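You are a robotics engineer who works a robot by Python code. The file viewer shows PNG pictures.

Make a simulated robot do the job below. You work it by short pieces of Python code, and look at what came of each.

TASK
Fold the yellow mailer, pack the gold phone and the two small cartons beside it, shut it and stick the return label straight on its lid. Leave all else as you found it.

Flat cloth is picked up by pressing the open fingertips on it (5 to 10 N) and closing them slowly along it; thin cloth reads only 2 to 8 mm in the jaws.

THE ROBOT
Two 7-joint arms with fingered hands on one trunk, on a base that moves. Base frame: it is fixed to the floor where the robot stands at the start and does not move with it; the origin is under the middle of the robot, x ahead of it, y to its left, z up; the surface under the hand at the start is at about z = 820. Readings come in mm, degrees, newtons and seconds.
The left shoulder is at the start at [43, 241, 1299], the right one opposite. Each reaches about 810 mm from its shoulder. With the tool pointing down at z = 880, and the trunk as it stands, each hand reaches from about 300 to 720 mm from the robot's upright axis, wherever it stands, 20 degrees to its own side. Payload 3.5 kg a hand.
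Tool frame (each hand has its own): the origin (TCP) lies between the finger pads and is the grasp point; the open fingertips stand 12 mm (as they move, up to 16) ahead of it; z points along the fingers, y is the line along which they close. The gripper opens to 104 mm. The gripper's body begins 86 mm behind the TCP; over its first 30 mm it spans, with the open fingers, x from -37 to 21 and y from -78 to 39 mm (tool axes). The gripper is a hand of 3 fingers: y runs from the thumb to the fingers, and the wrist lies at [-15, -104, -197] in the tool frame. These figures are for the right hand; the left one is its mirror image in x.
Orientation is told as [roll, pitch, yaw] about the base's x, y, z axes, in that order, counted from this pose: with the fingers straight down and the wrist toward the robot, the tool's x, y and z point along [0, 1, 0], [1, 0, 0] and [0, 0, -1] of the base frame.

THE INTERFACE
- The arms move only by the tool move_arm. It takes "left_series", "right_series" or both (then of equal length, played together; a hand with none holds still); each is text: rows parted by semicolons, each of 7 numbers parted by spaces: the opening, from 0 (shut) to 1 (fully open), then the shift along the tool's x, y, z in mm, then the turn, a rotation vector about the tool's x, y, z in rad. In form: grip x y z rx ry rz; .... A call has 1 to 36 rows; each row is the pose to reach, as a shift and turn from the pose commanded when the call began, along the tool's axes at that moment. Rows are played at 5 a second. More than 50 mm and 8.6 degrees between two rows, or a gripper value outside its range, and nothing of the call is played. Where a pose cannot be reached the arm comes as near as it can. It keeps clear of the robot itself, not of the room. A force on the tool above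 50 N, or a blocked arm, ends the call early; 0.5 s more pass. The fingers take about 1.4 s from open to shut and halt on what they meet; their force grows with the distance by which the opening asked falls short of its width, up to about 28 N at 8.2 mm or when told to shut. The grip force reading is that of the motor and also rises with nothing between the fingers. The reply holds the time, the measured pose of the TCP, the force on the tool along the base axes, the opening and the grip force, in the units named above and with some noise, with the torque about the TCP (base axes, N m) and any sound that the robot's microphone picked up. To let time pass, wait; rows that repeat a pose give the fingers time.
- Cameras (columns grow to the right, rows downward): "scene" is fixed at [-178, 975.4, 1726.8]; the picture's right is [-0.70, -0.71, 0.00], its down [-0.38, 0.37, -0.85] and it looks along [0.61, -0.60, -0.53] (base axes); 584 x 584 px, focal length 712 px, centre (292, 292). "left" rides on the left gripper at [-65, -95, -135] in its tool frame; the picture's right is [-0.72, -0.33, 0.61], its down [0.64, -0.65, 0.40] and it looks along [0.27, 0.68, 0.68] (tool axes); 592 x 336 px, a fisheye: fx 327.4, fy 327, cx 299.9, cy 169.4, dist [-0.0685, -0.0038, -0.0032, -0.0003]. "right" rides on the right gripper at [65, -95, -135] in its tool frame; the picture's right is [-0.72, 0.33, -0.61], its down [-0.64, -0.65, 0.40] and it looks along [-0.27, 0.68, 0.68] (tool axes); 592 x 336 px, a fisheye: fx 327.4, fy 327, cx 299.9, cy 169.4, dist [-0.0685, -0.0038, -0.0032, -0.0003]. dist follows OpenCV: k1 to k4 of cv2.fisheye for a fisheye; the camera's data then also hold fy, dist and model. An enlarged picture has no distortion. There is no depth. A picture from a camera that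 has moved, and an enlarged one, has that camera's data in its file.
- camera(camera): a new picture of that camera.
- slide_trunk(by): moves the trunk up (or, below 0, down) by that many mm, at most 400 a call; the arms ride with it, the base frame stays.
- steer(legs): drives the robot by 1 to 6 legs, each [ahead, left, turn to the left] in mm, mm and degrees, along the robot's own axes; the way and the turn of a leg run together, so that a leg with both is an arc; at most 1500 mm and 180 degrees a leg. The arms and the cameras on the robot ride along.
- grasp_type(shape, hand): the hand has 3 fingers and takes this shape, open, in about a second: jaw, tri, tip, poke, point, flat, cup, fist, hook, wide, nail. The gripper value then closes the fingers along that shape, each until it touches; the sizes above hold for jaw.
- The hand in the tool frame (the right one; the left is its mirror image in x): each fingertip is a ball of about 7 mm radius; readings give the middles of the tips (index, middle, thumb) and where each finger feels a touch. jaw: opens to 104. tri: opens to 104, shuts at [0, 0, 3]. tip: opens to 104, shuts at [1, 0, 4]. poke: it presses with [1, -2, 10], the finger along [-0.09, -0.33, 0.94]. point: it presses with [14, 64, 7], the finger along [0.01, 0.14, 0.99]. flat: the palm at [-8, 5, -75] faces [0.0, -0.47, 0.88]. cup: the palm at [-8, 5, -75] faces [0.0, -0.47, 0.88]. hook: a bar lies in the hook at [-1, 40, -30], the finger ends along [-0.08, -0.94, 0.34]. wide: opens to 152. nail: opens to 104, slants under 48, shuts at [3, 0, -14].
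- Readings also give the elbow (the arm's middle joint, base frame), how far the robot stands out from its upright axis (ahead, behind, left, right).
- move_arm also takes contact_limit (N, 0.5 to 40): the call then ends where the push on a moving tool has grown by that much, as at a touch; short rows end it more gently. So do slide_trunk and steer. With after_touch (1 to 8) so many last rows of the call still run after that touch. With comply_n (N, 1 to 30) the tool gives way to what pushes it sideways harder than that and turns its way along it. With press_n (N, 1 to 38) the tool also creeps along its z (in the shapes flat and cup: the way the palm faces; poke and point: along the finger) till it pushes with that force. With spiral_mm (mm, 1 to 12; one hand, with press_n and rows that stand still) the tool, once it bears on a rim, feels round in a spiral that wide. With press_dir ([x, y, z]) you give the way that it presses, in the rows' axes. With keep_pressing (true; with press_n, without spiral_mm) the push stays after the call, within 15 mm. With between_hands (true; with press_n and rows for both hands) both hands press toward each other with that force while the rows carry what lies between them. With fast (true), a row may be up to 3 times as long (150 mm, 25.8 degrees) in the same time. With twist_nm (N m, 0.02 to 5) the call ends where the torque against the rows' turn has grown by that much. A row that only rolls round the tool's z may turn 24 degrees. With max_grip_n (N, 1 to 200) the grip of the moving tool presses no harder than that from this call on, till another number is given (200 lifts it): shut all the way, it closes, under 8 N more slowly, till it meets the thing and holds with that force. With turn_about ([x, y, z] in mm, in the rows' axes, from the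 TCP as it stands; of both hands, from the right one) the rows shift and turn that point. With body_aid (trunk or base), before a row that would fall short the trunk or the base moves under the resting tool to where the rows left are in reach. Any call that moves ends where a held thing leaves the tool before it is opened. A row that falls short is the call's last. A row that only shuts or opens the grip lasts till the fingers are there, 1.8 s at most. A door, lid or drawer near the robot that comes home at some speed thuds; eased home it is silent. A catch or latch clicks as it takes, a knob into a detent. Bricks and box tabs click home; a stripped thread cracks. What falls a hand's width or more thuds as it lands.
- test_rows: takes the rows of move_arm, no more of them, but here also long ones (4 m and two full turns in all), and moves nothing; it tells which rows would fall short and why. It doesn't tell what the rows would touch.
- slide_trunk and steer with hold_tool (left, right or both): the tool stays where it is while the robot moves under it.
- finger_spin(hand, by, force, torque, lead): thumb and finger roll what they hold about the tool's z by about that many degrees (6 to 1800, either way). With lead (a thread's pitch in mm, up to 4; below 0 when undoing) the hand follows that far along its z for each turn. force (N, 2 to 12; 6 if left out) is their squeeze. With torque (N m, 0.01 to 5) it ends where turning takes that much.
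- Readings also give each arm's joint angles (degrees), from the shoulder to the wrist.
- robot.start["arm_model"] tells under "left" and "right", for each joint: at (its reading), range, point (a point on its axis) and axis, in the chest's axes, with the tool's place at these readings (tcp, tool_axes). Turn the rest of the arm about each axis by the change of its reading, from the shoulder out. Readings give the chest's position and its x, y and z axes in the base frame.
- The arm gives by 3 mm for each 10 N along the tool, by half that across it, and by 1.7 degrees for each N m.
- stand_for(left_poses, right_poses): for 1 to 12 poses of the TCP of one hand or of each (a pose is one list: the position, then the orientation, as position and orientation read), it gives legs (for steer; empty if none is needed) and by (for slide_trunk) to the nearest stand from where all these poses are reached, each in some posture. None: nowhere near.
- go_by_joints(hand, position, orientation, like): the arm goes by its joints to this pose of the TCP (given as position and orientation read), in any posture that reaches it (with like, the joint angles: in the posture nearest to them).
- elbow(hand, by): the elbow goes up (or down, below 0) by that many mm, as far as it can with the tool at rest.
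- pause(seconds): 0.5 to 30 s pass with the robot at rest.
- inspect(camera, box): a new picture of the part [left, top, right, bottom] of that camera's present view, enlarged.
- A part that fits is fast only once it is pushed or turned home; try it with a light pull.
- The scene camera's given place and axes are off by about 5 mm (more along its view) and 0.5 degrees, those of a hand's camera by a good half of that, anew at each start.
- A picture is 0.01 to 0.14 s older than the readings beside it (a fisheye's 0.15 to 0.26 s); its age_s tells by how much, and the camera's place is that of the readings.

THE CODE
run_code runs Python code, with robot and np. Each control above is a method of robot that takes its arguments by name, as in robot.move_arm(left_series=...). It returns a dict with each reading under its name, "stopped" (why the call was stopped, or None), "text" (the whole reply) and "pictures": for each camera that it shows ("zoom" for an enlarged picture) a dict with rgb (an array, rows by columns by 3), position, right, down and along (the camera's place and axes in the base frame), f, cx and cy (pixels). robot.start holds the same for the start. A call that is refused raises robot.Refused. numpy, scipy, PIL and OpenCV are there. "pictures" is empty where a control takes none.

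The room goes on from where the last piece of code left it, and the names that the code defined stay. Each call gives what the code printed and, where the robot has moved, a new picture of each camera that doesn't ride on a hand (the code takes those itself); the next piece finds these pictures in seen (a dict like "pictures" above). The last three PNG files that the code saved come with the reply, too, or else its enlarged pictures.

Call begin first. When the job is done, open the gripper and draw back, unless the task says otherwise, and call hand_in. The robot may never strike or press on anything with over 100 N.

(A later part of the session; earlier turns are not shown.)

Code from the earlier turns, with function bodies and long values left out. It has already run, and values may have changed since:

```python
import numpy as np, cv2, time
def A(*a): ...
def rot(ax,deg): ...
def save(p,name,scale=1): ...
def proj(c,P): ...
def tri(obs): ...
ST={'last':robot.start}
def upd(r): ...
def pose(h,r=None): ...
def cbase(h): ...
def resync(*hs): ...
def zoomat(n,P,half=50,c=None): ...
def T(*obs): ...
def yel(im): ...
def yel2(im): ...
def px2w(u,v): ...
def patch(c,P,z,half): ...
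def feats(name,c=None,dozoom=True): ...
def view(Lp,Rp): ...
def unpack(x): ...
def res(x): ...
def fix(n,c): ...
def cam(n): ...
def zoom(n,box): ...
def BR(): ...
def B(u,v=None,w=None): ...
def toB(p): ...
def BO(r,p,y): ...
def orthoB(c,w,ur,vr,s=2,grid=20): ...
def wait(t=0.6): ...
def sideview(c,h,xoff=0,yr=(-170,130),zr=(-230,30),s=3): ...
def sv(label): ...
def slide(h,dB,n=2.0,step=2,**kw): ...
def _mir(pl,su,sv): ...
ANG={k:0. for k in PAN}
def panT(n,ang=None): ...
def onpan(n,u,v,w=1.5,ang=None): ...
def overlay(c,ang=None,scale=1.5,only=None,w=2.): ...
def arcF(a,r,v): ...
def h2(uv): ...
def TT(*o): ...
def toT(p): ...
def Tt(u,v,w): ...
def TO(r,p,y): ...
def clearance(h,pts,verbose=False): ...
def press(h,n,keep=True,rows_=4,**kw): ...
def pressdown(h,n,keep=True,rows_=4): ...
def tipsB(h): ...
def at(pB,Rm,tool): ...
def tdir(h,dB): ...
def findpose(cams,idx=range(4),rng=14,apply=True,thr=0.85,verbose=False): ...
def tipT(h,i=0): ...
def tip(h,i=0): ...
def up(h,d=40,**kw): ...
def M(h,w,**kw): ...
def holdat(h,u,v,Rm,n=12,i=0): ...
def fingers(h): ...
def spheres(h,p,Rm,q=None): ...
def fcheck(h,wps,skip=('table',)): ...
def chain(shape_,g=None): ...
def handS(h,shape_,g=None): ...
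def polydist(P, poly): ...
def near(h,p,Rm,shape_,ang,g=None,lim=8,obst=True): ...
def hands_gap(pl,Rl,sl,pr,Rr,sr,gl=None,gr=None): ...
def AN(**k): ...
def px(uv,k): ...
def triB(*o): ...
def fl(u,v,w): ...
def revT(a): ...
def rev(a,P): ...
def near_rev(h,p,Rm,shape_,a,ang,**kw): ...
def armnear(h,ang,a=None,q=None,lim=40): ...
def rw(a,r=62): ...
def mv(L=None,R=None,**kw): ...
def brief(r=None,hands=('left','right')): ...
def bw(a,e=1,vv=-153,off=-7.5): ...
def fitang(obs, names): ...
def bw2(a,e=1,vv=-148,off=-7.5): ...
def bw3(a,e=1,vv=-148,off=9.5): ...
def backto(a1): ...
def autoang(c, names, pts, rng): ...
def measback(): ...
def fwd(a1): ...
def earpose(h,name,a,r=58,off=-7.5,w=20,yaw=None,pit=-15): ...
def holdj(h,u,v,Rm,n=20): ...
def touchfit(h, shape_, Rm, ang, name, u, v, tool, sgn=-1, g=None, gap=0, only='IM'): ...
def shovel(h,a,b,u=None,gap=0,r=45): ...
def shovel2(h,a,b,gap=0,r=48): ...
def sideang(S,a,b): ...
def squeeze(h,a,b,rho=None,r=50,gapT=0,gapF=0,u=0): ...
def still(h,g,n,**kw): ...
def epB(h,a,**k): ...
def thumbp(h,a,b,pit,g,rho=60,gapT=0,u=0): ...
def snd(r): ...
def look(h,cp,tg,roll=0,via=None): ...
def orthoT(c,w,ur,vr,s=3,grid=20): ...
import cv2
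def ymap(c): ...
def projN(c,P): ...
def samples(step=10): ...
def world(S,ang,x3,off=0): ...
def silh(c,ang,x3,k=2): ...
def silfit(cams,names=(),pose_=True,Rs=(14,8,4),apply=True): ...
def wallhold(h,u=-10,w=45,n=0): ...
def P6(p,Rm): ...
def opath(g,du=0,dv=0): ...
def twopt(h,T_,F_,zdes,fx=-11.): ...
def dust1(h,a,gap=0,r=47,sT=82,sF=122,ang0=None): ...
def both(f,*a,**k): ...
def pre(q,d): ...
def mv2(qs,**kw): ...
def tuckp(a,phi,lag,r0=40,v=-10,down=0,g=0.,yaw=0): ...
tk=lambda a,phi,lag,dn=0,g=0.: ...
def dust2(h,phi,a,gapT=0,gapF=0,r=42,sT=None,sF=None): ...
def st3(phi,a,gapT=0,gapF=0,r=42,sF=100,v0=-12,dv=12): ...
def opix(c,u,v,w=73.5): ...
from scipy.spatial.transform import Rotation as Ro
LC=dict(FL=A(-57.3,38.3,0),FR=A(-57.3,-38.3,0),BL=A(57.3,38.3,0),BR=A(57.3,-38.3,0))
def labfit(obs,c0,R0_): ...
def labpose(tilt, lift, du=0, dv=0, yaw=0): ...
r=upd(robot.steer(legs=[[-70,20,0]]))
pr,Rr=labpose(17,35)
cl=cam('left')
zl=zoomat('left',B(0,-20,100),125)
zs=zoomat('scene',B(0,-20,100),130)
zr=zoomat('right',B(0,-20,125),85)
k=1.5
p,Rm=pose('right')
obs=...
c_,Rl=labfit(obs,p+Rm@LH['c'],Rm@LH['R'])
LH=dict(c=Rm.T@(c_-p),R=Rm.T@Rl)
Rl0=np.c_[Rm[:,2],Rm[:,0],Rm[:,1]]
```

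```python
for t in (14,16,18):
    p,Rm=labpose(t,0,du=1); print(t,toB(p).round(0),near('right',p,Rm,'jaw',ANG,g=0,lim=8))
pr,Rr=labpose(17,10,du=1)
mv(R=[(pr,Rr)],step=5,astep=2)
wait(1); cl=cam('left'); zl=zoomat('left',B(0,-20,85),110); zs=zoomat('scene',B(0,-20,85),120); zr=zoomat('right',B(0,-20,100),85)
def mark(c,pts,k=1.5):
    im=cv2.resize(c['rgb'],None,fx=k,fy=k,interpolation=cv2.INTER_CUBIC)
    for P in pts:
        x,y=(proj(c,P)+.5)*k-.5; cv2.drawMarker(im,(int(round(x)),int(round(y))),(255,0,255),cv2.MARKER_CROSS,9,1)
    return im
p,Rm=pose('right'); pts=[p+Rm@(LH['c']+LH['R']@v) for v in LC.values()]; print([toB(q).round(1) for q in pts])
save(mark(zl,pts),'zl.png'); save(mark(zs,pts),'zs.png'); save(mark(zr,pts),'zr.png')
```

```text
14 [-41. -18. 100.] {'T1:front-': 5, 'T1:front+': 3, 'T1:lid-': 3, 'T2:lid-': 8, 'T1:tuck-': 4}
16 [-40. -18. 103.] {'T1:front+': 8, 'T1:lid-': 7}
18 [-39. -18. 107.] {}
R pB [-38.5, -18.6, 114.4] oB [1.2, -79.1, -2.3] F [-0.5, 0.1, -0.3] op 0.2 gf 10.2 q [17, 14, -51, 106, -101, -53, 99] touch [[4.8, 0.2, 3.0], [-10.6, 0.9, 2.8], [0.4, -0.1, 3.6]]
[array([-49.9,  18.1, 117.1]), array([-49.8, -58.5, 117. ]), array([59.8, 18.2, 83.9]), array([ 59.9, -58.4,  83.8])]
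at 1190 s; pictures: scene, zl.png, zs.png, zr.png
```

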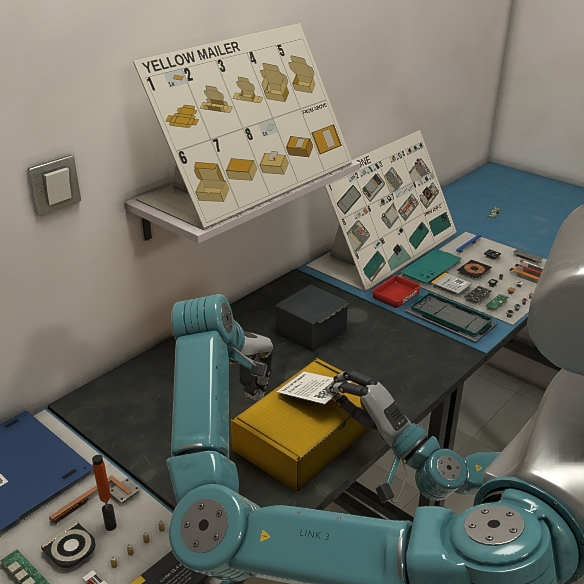

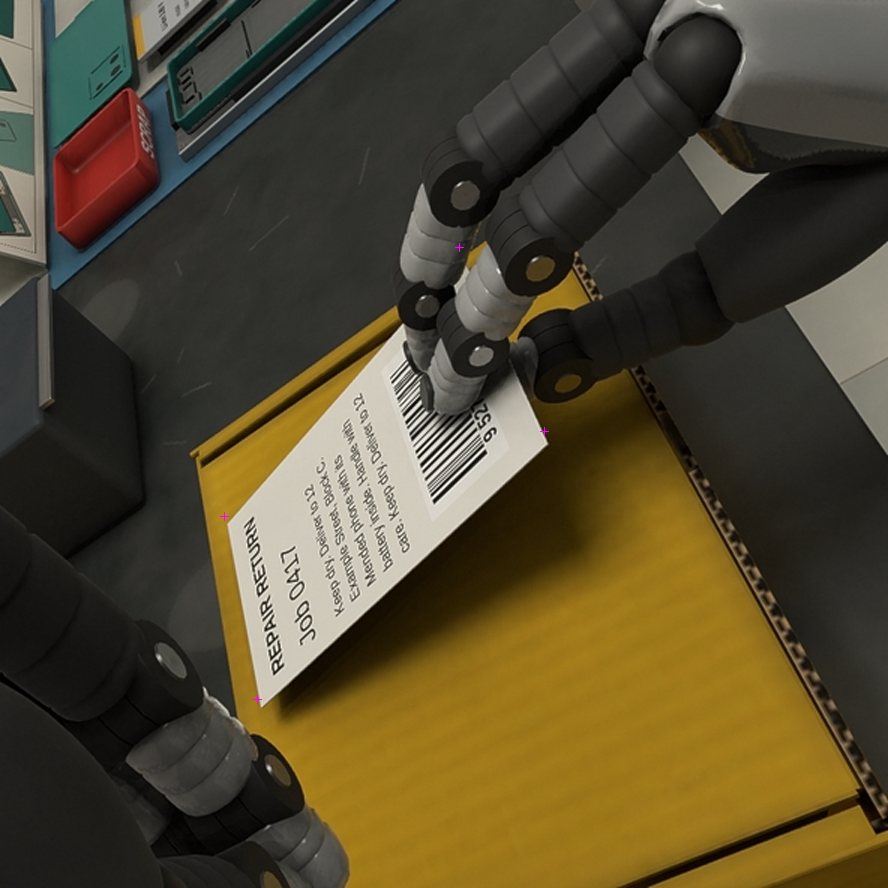

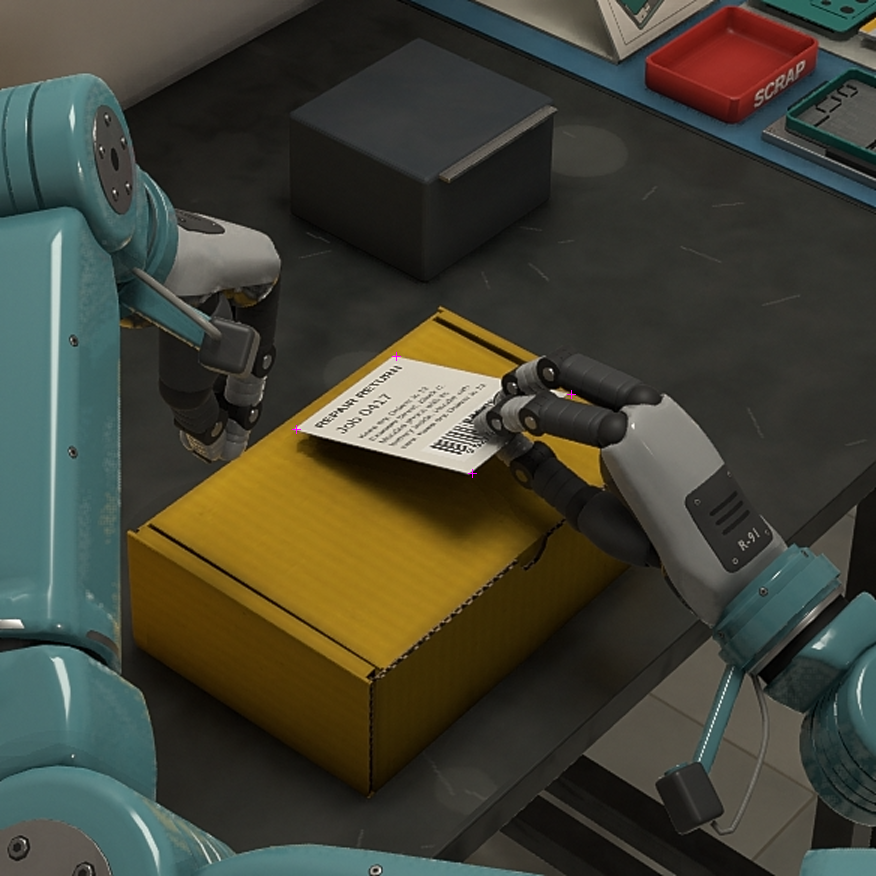

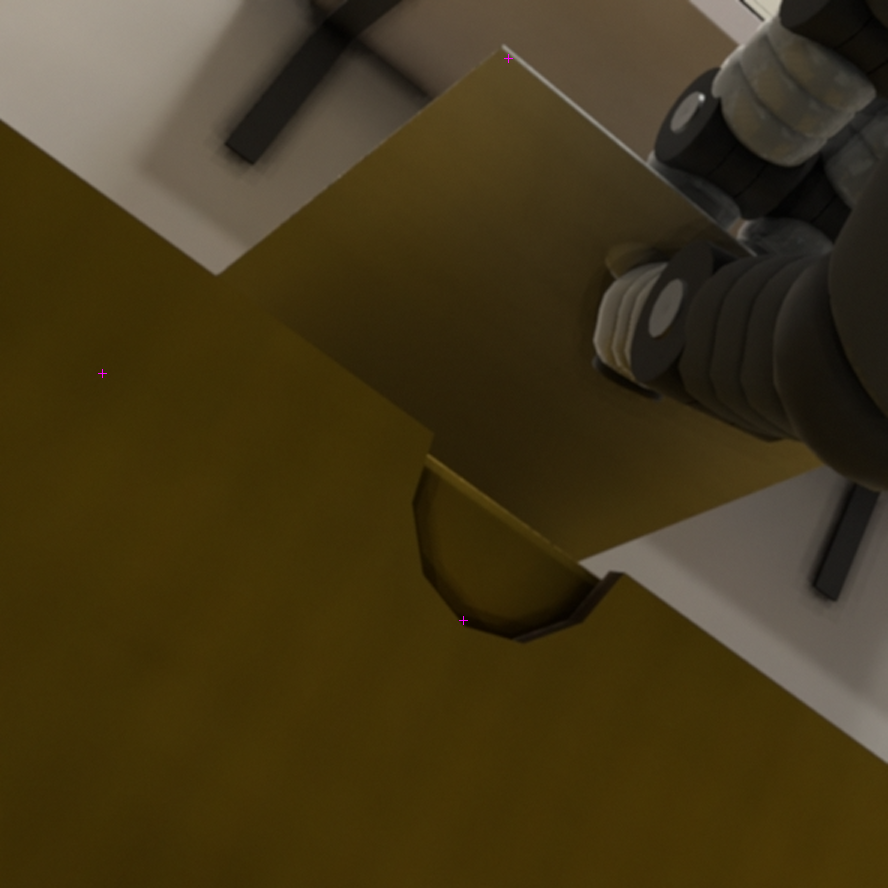

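```python
p0,R0k=cbase('right')
r=mv(R=[(p0+A(0,0,-12)+BR()@A(-1,.4,0),R0k)],step=2,contact_limit=3); print(snd(r))
r=wait(1); brief(r,('right',)); zl=zoomat('left',B(0,-20,85),125); zs=zoomat('scene',B(0,-20,85),130)
save(np.hstack([orthoB(c,74,(-90,90),(-130,130),3,20) for c in (zl,zs)]),'o.png'); save(zoomat('left',B(55,-20,76),55),'z.png')
```

```text
R pB [-38.9, -17.6, 103.0] oB [1.2, -79.1, -2.3] F [0.2, -0.8, -0.7] op 0.2 gf 10.5 q [17, 14, -52, 103, -103, -54, 102] touch [[7.1, -0.1, 3.1], [-12.0, -0.1, 3.5], [1.0, -1.3, 2.9]]
["right joints allow a turn about the tool's z of: [50.0, -280.0]"]
R pB [-38.9, -17.6, 103.0] oB [1.2, -79.1, -2.3] F [-0.14, 0.33, 0.11] op 0.2 gf 9.8 q [17, 14, -52, 103, -103, -54, 102] touch [[6.2, 0.9, 2.7], [-11.2, -0.1, 2.8], [1.4, -1.5, 2.8]]
at 1193 s; pictures: scene, o.png, z.png
```

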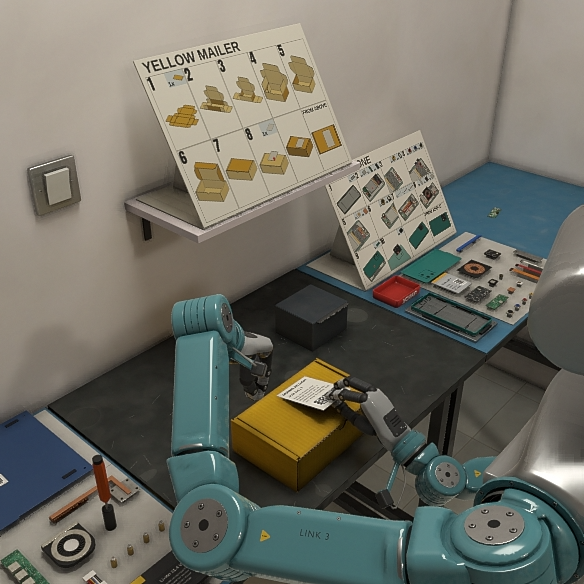

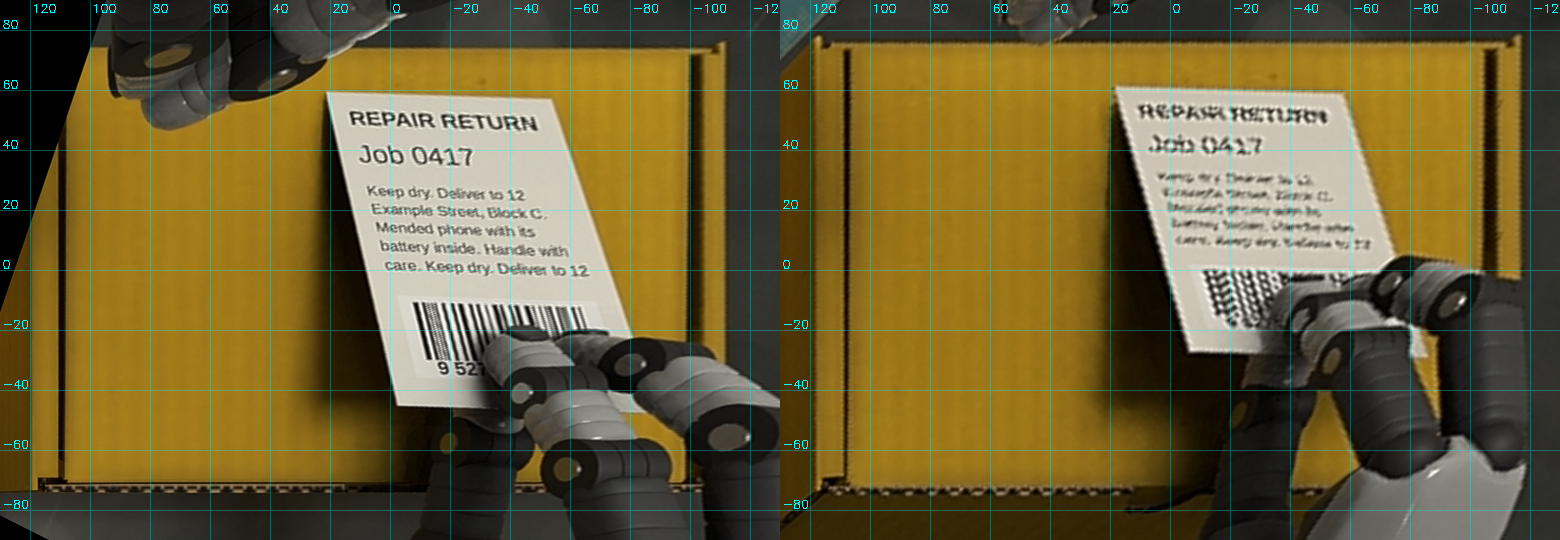

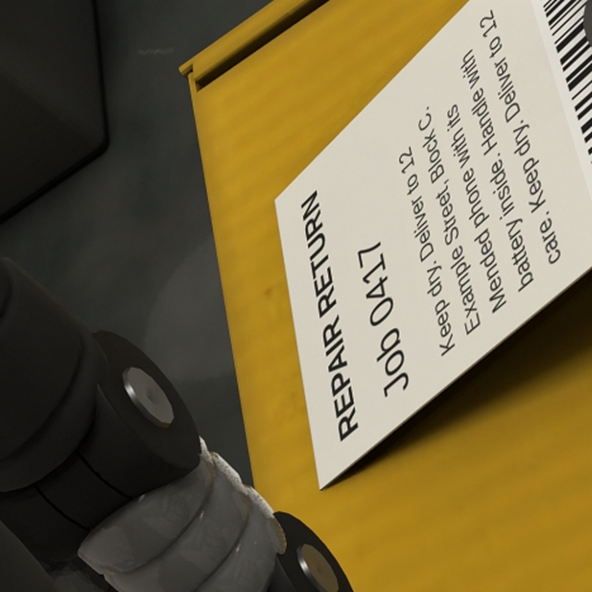

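```python
p0,R0k=cbase('right'); piv=B(59.8,-19.7,74); Q=rot([0,0,1],1.8)
p1=piv+Q@(p0-piv)+BR()@A(-.7,0,0); R1=Q@R0k
r=mv(R=[(p0+A(0,0,5),R0k),(p1+A(0,0,5),R1),(p1+A(0,0,-1.5),R1)],step=2,astep=1,contact_limit=3)
r=wait(1); brief(r,('right',)); zl=zoomat('left',B(30,-20,85),125); zs=zoomat('scene',B(30,-10,80),120)
save(np.vstack([orthoB(c,74,(40,90),(-130,130),5,10) for c in (zl,zs)]),'o.png'); save(zoomat('left',B(55,-20,76),55),'z.png')
```

```text
R pB [-39.0, -20.6, 101.5] oB [0.9, -79.0, -0.3] F [-0.1, 0.4, 0.7] op 0.2 gf 9.7 q [17, 16, -52, 104, -103, -53, 103] touch [[7.1, 0.4, 2.9], [-12.3, 0.1, 3.1], [-0.2, -1.0, 2.2]]
R pB [-38.9, -20.6, 101.7] oB [0.9, -79.0, -0.4] F [-0.07, -0.16, -0.25] op 0.2 gf 9.4 q [17, 16, -52, 104, -103, -53, 103] touch [[6.3, 0.2, 3.0], [-11.4, 0.1, 3.5], [-0.8, -0.6, 2.6]]
at 1196 s; pictures: scene, o.png, z.png
```

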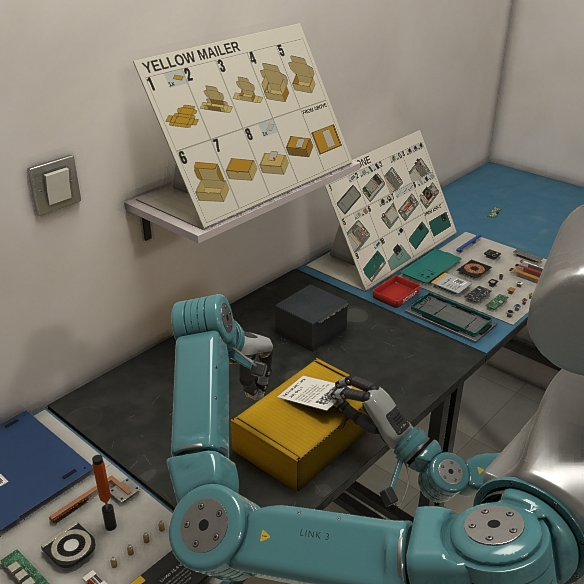

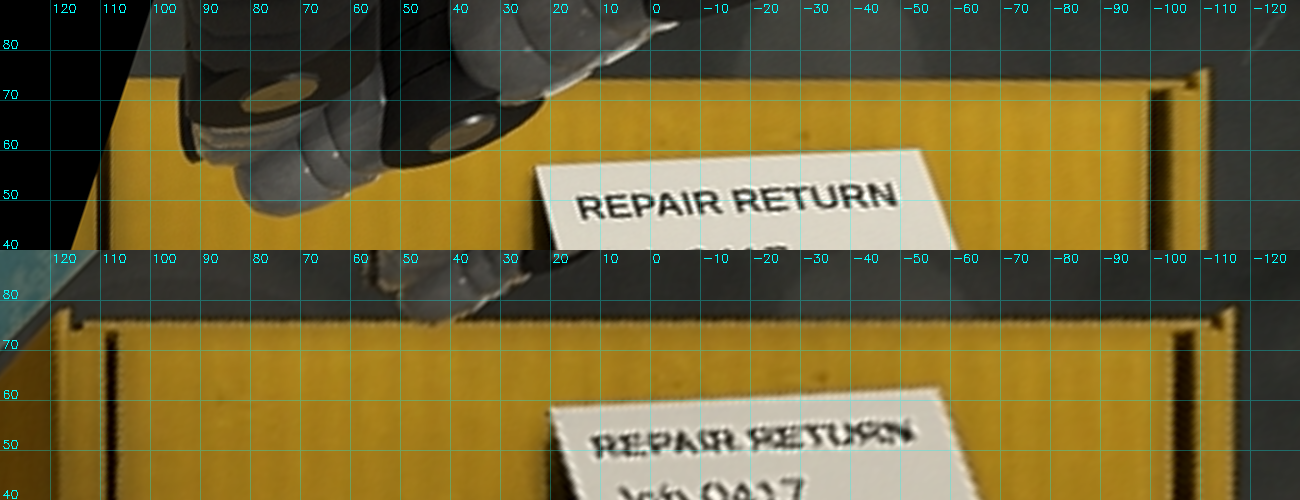

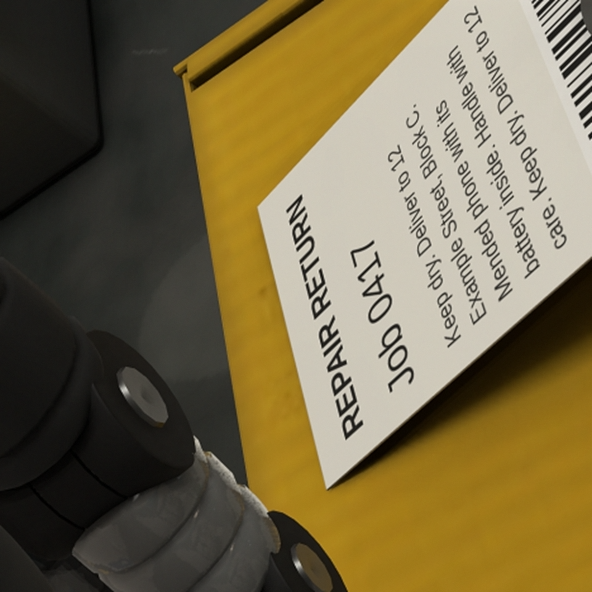

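```python
Rv=BO(-8,12,-65); off=Rv@A(-65,-95,-135)
for cp in (B(0,20,300),):
    pv=cp-off; print(toB(pv).round(0),toB(pv+Rv@A(15,-104,-197)).round(0),hands_gap(pv,Rv,'jaw',*pose('right'),'jaw',gl=0,gr=0))
mv(L=[(pv,Rv,0)],test=True)
```

```text
[ 68. -18. 141.] [ 80.  56. 351.] (88, 'I2t', 'M2t')
  [chk] left {} reach 602 ikerr 15.0 [ 98. -14. -59.  18.  78. -78. -31.]
left hand would fall short: row 7 (row 7: the arm is stretched; short by 20.0 mm and 2.0 degrees; the last pose is in reach with the trunk moved by -100.0 mm; with body_aid the robot looks for a place from which the rows are in reach)
left fingertips at the last pose, as now bent (base frame): [[550.0, 244.0, 957.0], [563.0, 254.0, 956.0], [554.0, 252.0, 960.0]]
at 1196 s; pictures: scene
```

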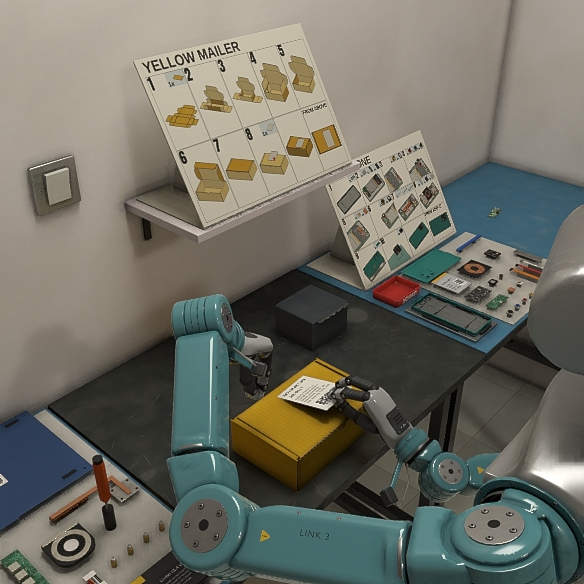

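```python
Rv=BO(-10,14,-55); off=Rv@A(-65,-95,-135); cp=B(-35,19,315)
pv=cp-off; print(toB(pv).round(0),toB(pv+Rv@A(15,-104,-197)).round(0),hands_gap(pv,Rv,'jaw',*pose('right'),'jaw',gl=0,gr=0))
r=mv(L=[(B(15,90,200),BO(-3,5,-65),0),(pv,Rv,0)],step=12)
wait(1); cl=cam('left'); zl=zoomat('left',B(0,-10,85),125); print(toB(cl['position']))
save(cl,'l.png',1.5); save(orthoB(zl,74,(-90,90),(-130,130),5,10),'o.png')
```

```text
[ 31.  -5. 152.] [ 40.  68. 363.] (60, 'I2t', 'I2t')
L pB [29.5, -6.9, 152.5] oB [-10.0, 14.0, -55.0] F [-0.7, 0.7, 0.1] op 0.3 gf 28.3 q [94, -4, -62, 44, 76, -83, -6] touch None
[-35.30808909  15.81385441 311.95631711]
at 1200 s; pictures: scene, l.png, o.png
```

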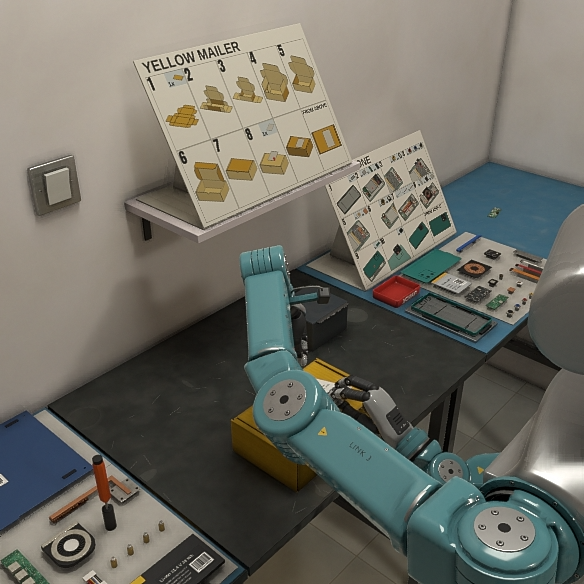

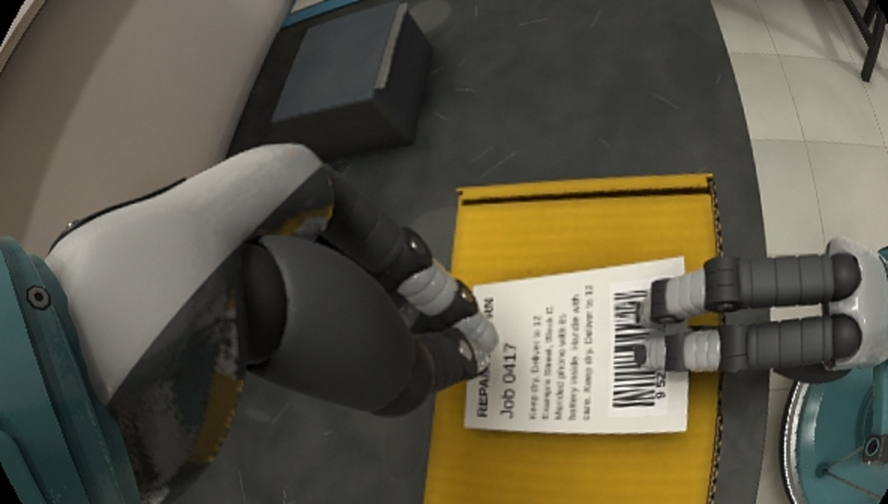

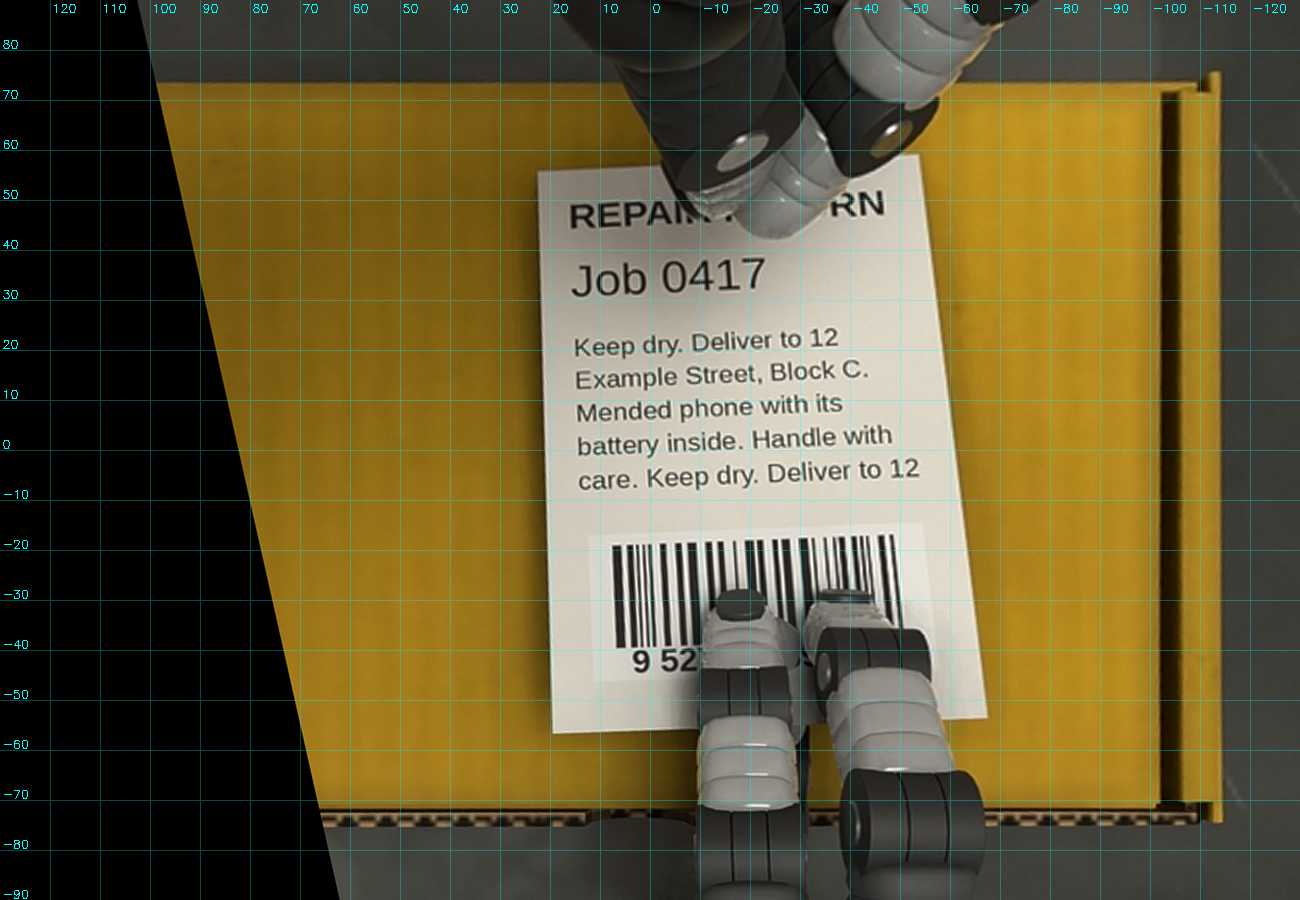

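```python
p0,R0k=cbase('right'); piv=B(59.8,-19.7,74); Q=rot([0,0,1],-1.7)
p1=piv+Q@(p0-piv)+BR()@A(0,-.8,0); R1=Q@R0k
r=mv(R=[(p1,R1)],step=1,astep=.5,contact_limit=3)
wait(1); zl=zoomat('left',B(0,-10,85),125); save(orthoB(zl,74,(-90,90),(-130,130),5,10),'o.png')
```

```text
R pB [-40.1, -19.6, 101.7] oB [1.2, -79.0, -2.1] F [0.6, 1.0, 0.5] op 0.4 gf 10.2 q [17, 15, -52, 104, -103, -54, 102] touch [[7.0, 0.1, 3.0], [-10.9, 0.4, 3.2], [1.0, -1.3, 2.7]]
at 1202 s; pictures: scene, o.png
```

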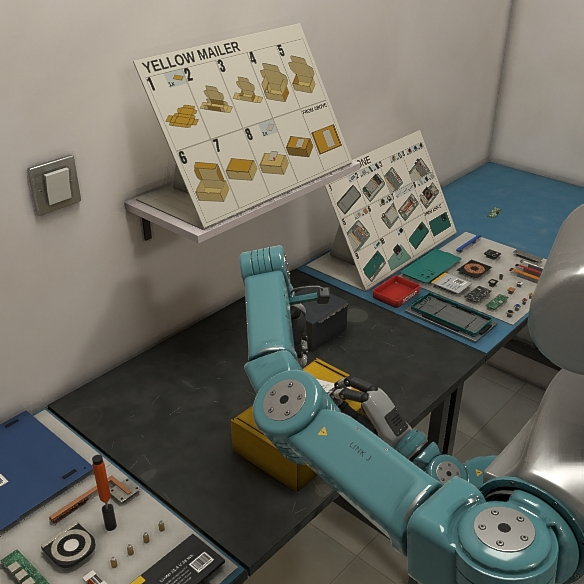

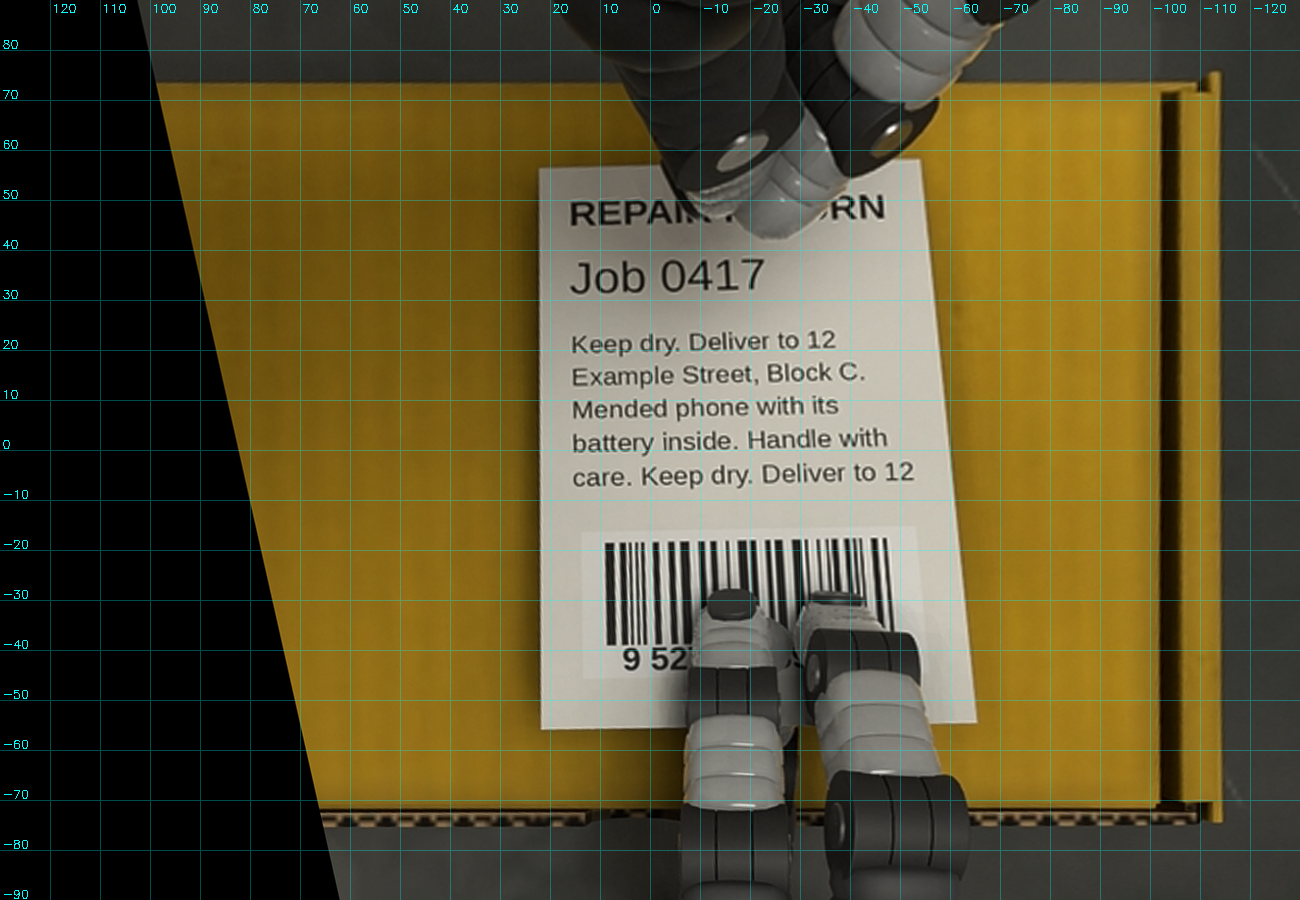

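```python
p0,R0k=cbase('right'); Q=rot([0,0,1],-0.55)
r=mv(R=[(piv+Q@(p0-piv),Q@R0k)],step=1,astep=.5)
wait(); zl=zoomat('left',B(0,-10,85),125); save(orthoB(zl,74,(-90,90),(-130,130),4,10),'o.png')
RL=BO(0,-3,-55); t=tip('left',0); print(ST['last']['left_fingertips'])
pl=at((45,-21,74+4.2+7.3),RL,t); print(hands_gap(pl,RL,'jaw',*pose('right'),'jaw',gl=0,gr=0))
mv(L=[(pl+A(0,0,45),RL),(pl+A(0,0,8),RL)],step=8)
wait(); print(tipsB('left'))
r=mv(L=[(pl+A(0,0,-4),RL)],step=1.5,contact_limit=1.5)
r=pressdown('left',3); r=wait(); brief(r); print(tipsB('left'),snd(r))
save(cam('left'),'l.png',1.5)
```

```text
R pB [-39.6, -17.9, 101.8] oB [1.3, -79.0, -2.7] F [-0.1, 0.1, 0.3] op 0.4 gf 10.3 q [17, 14, -52, 103, -103, -54, 102] touch [[7.2, 0.7, 2.9], [-10.9, 0.3, 3.0], [1.2, -1.1, 3.1]]
[[-6.1, 3.6, 3.7], [10.2, 2.1, 3.1], [1.1, -0.4, 1.0]]
(57, 'T1', 'I2t')
L pB [47.3, -15.6, 97.5] oB [0.3, -2.6, -55.1] F [0.6, -0.2, 0.0] op 0.3 gf 28.2 q [84, 9, -69, 69, 67, -61, 2] touch None
[[ 44.3 -22.2  93.9]
 [ 56.8 -11.6  94.6]
 [ 47.8 -14.7  96.5]]
STOPPED: stopped in row 7 (left hand): the force on the tool changed by as much as was asked; the commanded pose now li
L pB [47.5, -15.5, 91.8] oB [0.2, -2.6, -55.1] F [0.7, 0.3, 1.3] op 0.3 gf 28.1 q [83, 9, -69, 69, 66, -60, 2] touch None
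L pB [47.5, -15.7, 91.6] oB [0.1, -2.8, -55.2] F [0.64, 0.69, 2.38] op 0.3 gf 28.1 q [83, 9, -69, 69, 66, -60, 2] touch None
R pB [-40.0, -17.8, 101.9] oB [1.3, -79.1, -2.6] F [-0.15, -0.24, -0.31] op 0.0 gf 9.5 q [17, 14, -52, 104, -103, -54, 101] touch [[5.6, -0.1, 3.1], [-11.1, 0.7, 2.7], [0.0, -1.0, 2.8]]
[[ 43.9 -22.1  87.6]
 [ 57.2 -11.7  88.6]
 [ 48.2 -14.8  90.6]] []
at 1210 s; pictures: scene, o.png, l.png
```

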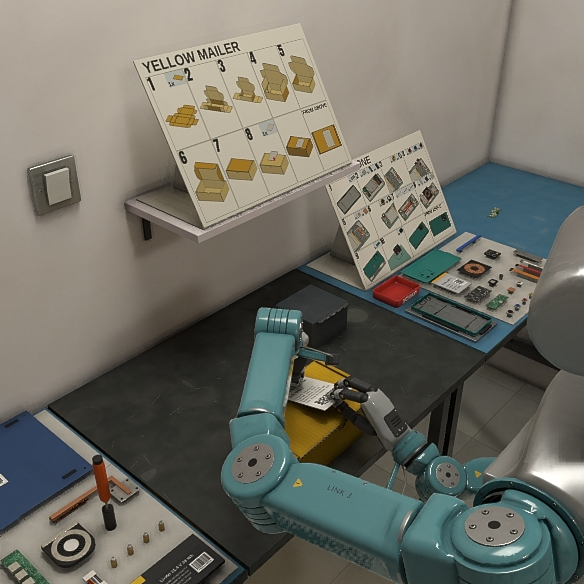

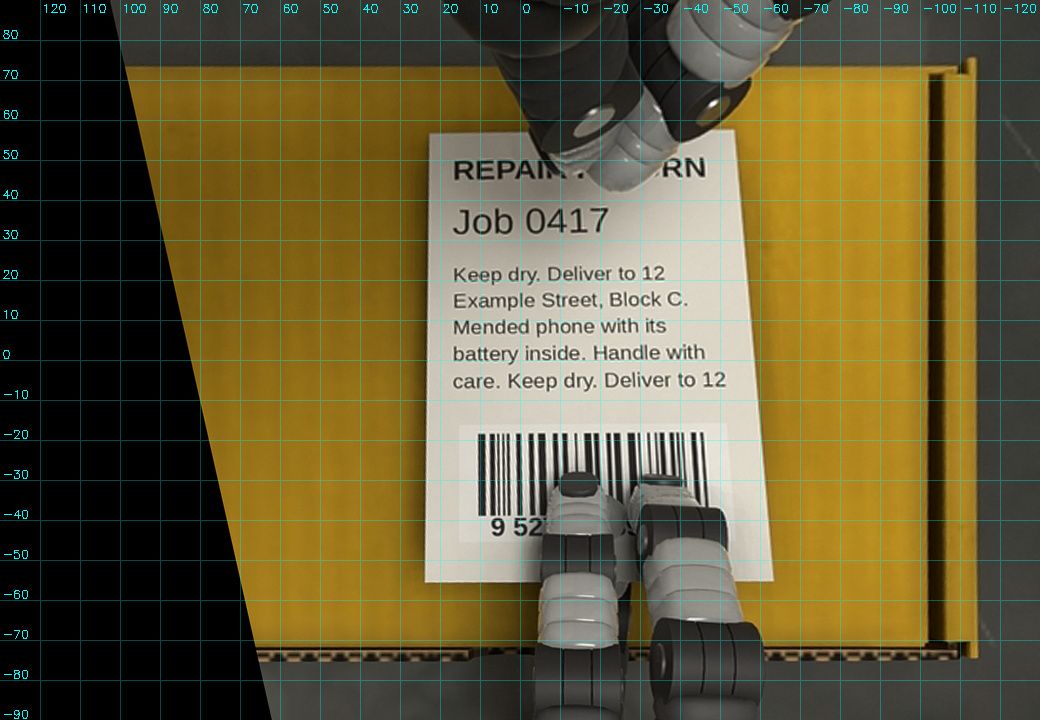

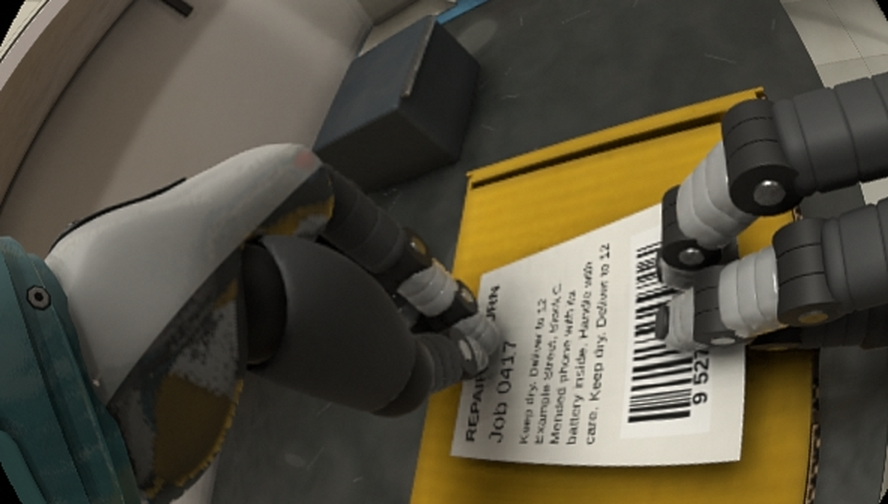

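```python
p,Rm=cbase('right')
r=mv(R=[(p+A(0,0,1.5),Rm,.05)],step=2,hold=3); print(snd(r))
r=mv(R=[(p+BR()@A(-4,0,3),Rm,.1)],step=2,hold=1)
wait(); save(cam('left'),'l0.png',1.5)
r=mv(R=[(p+BR()@A(-30,0,3),Rm,.1)],step=2); print(snd(r))
r=wait(1.5); brief(r); print(tipsB('left'),snd(r))
cl=cam('left'); save(cl,'l.png',1.5); save(orthoB(zoomat('left',B(0,-20,74),110),74,(-90,90),(-130,130),4,10),'o.png')
```

```text
R pB [-41.2, -17.5, 103.6] oB [1.3, -79.1, -2.6] F [-0.17, 0.15, -0.79] op 2.2 gf 0.0 q [17, 14, -52, 104, -103, -54, 101] touch [None, None, [-0.1, -1.9, 4.1]]
["right joints allow a turn about the tool's z of: [50.0, -280.0]"]
R pB [-44.4, -18.2, 105.4] oB [1.1, -79.2, -2.6] F [0.0, -0.1, -0.7] op 9.9 gf 0.2 q [17, 14, -52, 105, -103, -54, 100] touch [None, None, [-0.5, -4.2, 3.1]]
R pB [-69.1, -19.2, 106.3] oB [1.3, -79.1, -2.6] F [-0.6, 0.4, 0.5] op 10.6 gf 0.0 q [13, 16, -53, 109, -104, -56, 99] touch None
["right joints allow a turn about the tool's z of: [50.0, -270.0]"]
L pB [47.5, -15.6, 85.1] oB [0.1, -3.0, -55.1] F [-0.08, 0.21, 2.83] op 0.3 gf 28.2 q [82, 9, -69, 69, 66, -60, 2] touch None
R pB [-69.0, -19.1, 106.3] oB [1.3, -79.1, -2.6] F [0.07, -0.15, 0.16] op 10.6 gf 0.0 q [13, 16, -53, 109, -104, -56, 99] touch None
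[[ 44.9 -21.9  81.9]
 [ 57.2 -11.6  82.1]
 [ 48.6 -15.5  84.1]] []
at 1217 s; pictures: scene, l0.png, l.png, o.png
```

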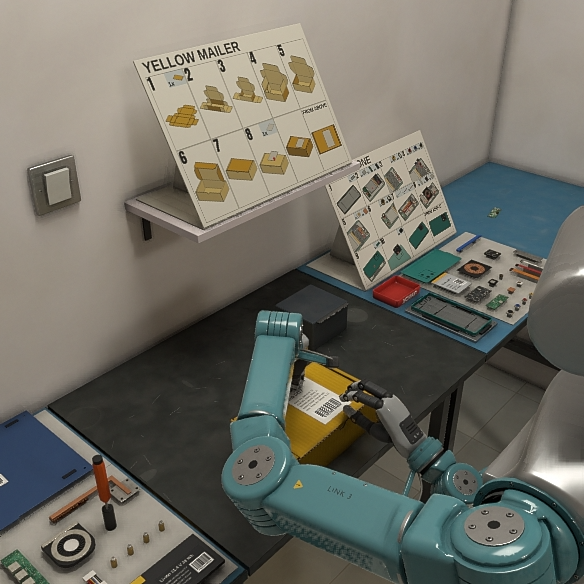

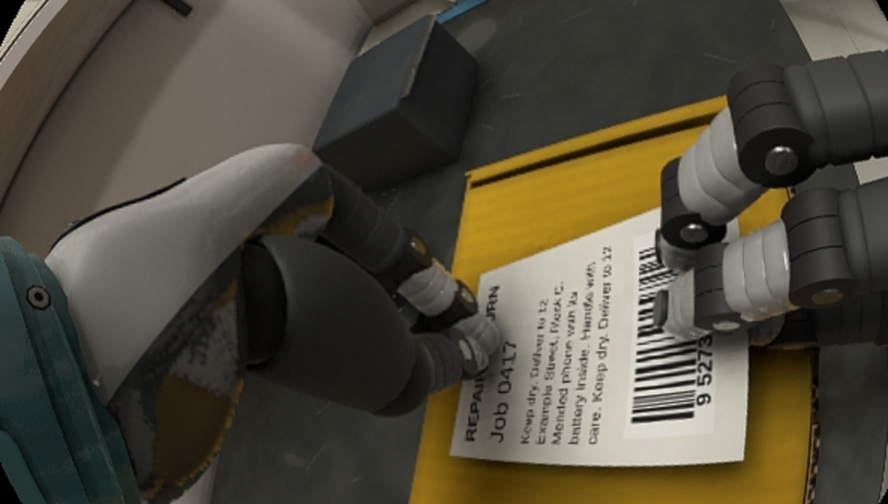

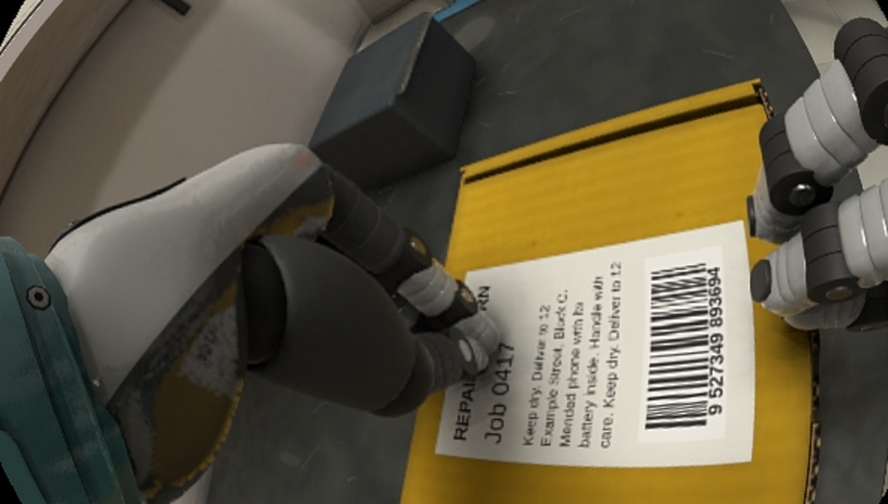

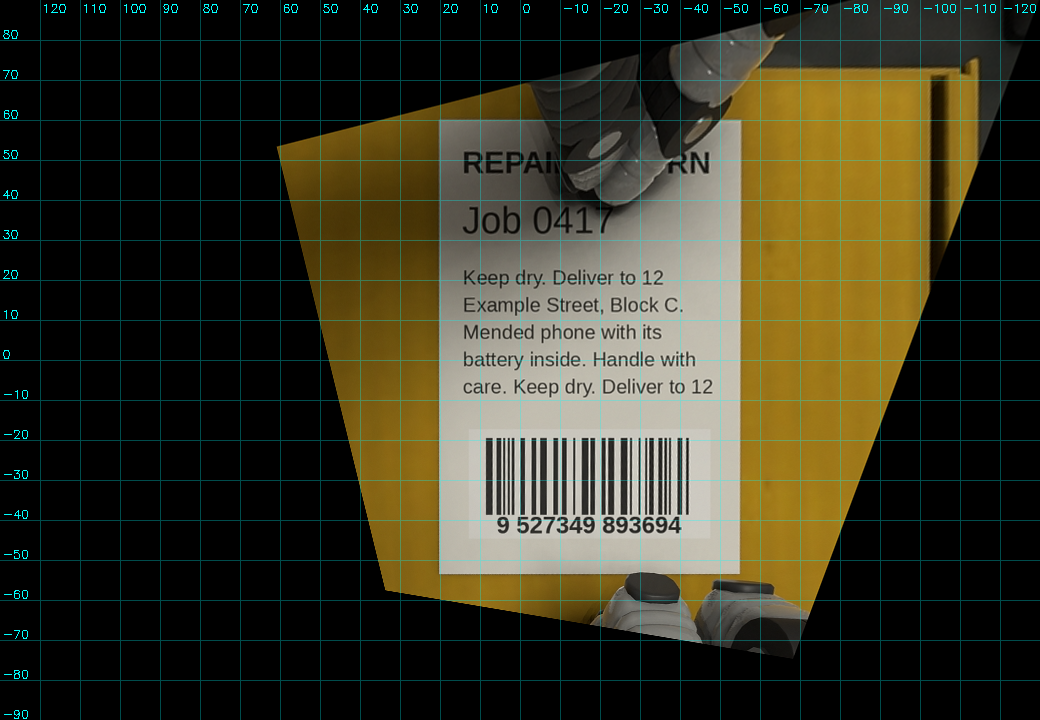

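```python
r=pressdown('left',9); r=wait(1.5); brief(r,('left',)); print(snd(r),tipsB('left')[0])
p,Rm=pose('right')
mv(R=[(p+BR()@A(-15,-10,25),Rm),(B(-90,-170,170),BO(0,-55,10),.3)],step=12,astep=5,max_grip_n=200)
def dab(u,v,n=9,Rm=None,t=1.2):
    Rm=RL if Rm is None else Rm
    up('left',14,step=5); resync('left')
    p=at((u,v,81.5),Rm,(2,2.8,3.5))
    mv(L=[(p+A(0,0,12),Rm),(p+A(0,0,4),Rm)],step=8,quiet=True)
    mv(L=[(p+A(0,0,-6),Rm)],step=2,contact_limit=1.5,quiet=True)
    r=pressdown('left',n); s=snd(r); r=wait(t); print((u,v),tipsB('left')[:2].tolist(),r['left_mean force'],[x for x in s+snd(r) if 'joints allow' not in x])
dab(4,-20)
save(orthoB(zoomat('left',B(0,-20,74),110),74,(-90,90),(-130,130),4,10),'o.png')
```

```text
L pB [47.0, -17.0, 85.1] oB [0.2, -3.1, -55.1] F [-0.52, 1.15, 8.1] op 0.3 gf 28.0 q [82, 9, -69, 69, 66, -59, 1] touch None
[] [ 43.4 -23.3  82. ]
  [chk] right {} reach 369 ikerr 10.1 [  5.  58. -23. 144. -34. -43.  78.]
!! off right 26.5 mm 5.0 deg
R pB [-86.7, -144.4, 163.7] oB [-0.5, -59.6, 8.5] F [0.3, -0.3, 0.3] op 28.4 gf 0.1 q [7, 48, -30, 144, -43, -47, 72] touch None
  > right hand out of reach, approached as far as the arm can: row 14 (row 14: joint 4 at its end (1 is at the shoulder); short by 3.0 mm and 1.0 degrees)
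L pB [47.2, -17.3, 85.0] oB [0.2, -3.1, -55.1] F [0.6, 1.4, 8.4] op 0.3 gf 28.1 q [82, 8, -69, 69, 66, -59, 1] touch None
R pB [-86.7, -144.4, 163.7] oB [-0.5, -59.6, 8.5] F [0.3, -0.3, 0.3] op 28.4 gf 0.1 q [7, 48, -30, 144, -43, -47, 72] touch None
  > right hand out of reach, approached as far as the arm can: row 14 (row 14: joint 4 at its end (1 is at the shoulder); short by 3.0 mm and 1.0 degrees)
Traceback (most recent call last):
  File "code200", line 3, in <module>
    mv(R=[(p+BR()@A(-15,-10,25),Rm),(B(-90,-170,170),BO(0,-55,10),.3)],step=12,astep=5,max_grip_n=200)
    ~~^^^^^^^^^^^^^^^^^^^^^^^^^^^^^^^^^^^^^^^^^^^^^^^^^^^^^^^^^^^^^^^^^^^^^^^^^^^^^^^^^^^^^^^^^^^^^^^^
  File "code62", line 6, in mv
    brief(r); resync(); raise RuntimeError('fell short')
                        ^^^^^^^^^^^^^^^^^^^^^^^^^^^^^^^^
RuntimeError: fell short
at 1223 s; pictures: scene
```

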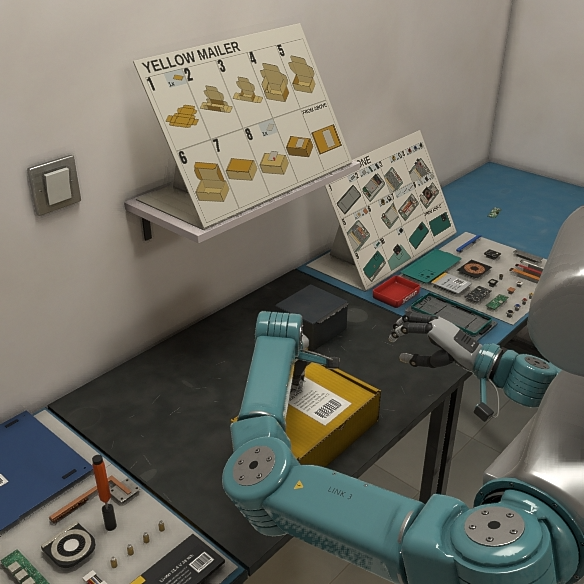

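```python
mv(R=[(B(-40,-200,180),BO(0,-35,35),.3),(B(-10,-230,190),BO(0,-5,55),.3)],step=14,astep=5)
def dab(u,v,n=9,Rm=None,t=1.2):
    Rm=RL if Rm is None else Rm
    up('left',14,step=5); resync('left')
    p=at((u,v,81.5),Rm,(2,2.8,3.5))
    mv(L=[(p+A(0,0,12),Rm),(p+A(0,0,4),Rm)],step=8,quiet=True)
    mv(L=[(p+A(0,0,-6),Rm)],step=2,contact_limit=1.5,quiet=True)
    r=pressdown('left',n); s=snd(r); r=wait(t); print((u,v),tipsB('left')[:2].tolist(),r['left_mean force'],[x for x in s+snd(r) if 'joints allow' not in x])
dab(4,-20)
save(orthoB(zoomat('right',B(0,-20,74),130),74,(-90,90),(-130,130),4,10),'o.png'); save(cam('right'),'r.png',1.5)
```

```text
R pB [-8.0, -231.1, 188.7] oB [-0.0, -5.2, 55.1] F [0.1, 0.6, -0.7] op 31.6 gf 0.0 q [87, 59, -62, 91, 102, -69, -28] touch None
!! off left 6.0 mm 0.3 deg
STOPPED: stopped in row 5 (left hand): the force on the tool changed by as much as was asked; the commanded pose now li
L pB [0.6, -17.6, 83.4] oB [0.1, -2.9, -55.2] F [-0.1, 0.3, 1.0] op 0.3 gf 27.8 q [80, 13, -70, 83, 60, -62, 12] touch None
(4, -20) [[-2.3, -25.1, 80.5], [11.0, -14.8, 80.7]] [-1.19, 1.93, 8.74] []
at 1234 s; pictures: scene, o.png, r.png
```

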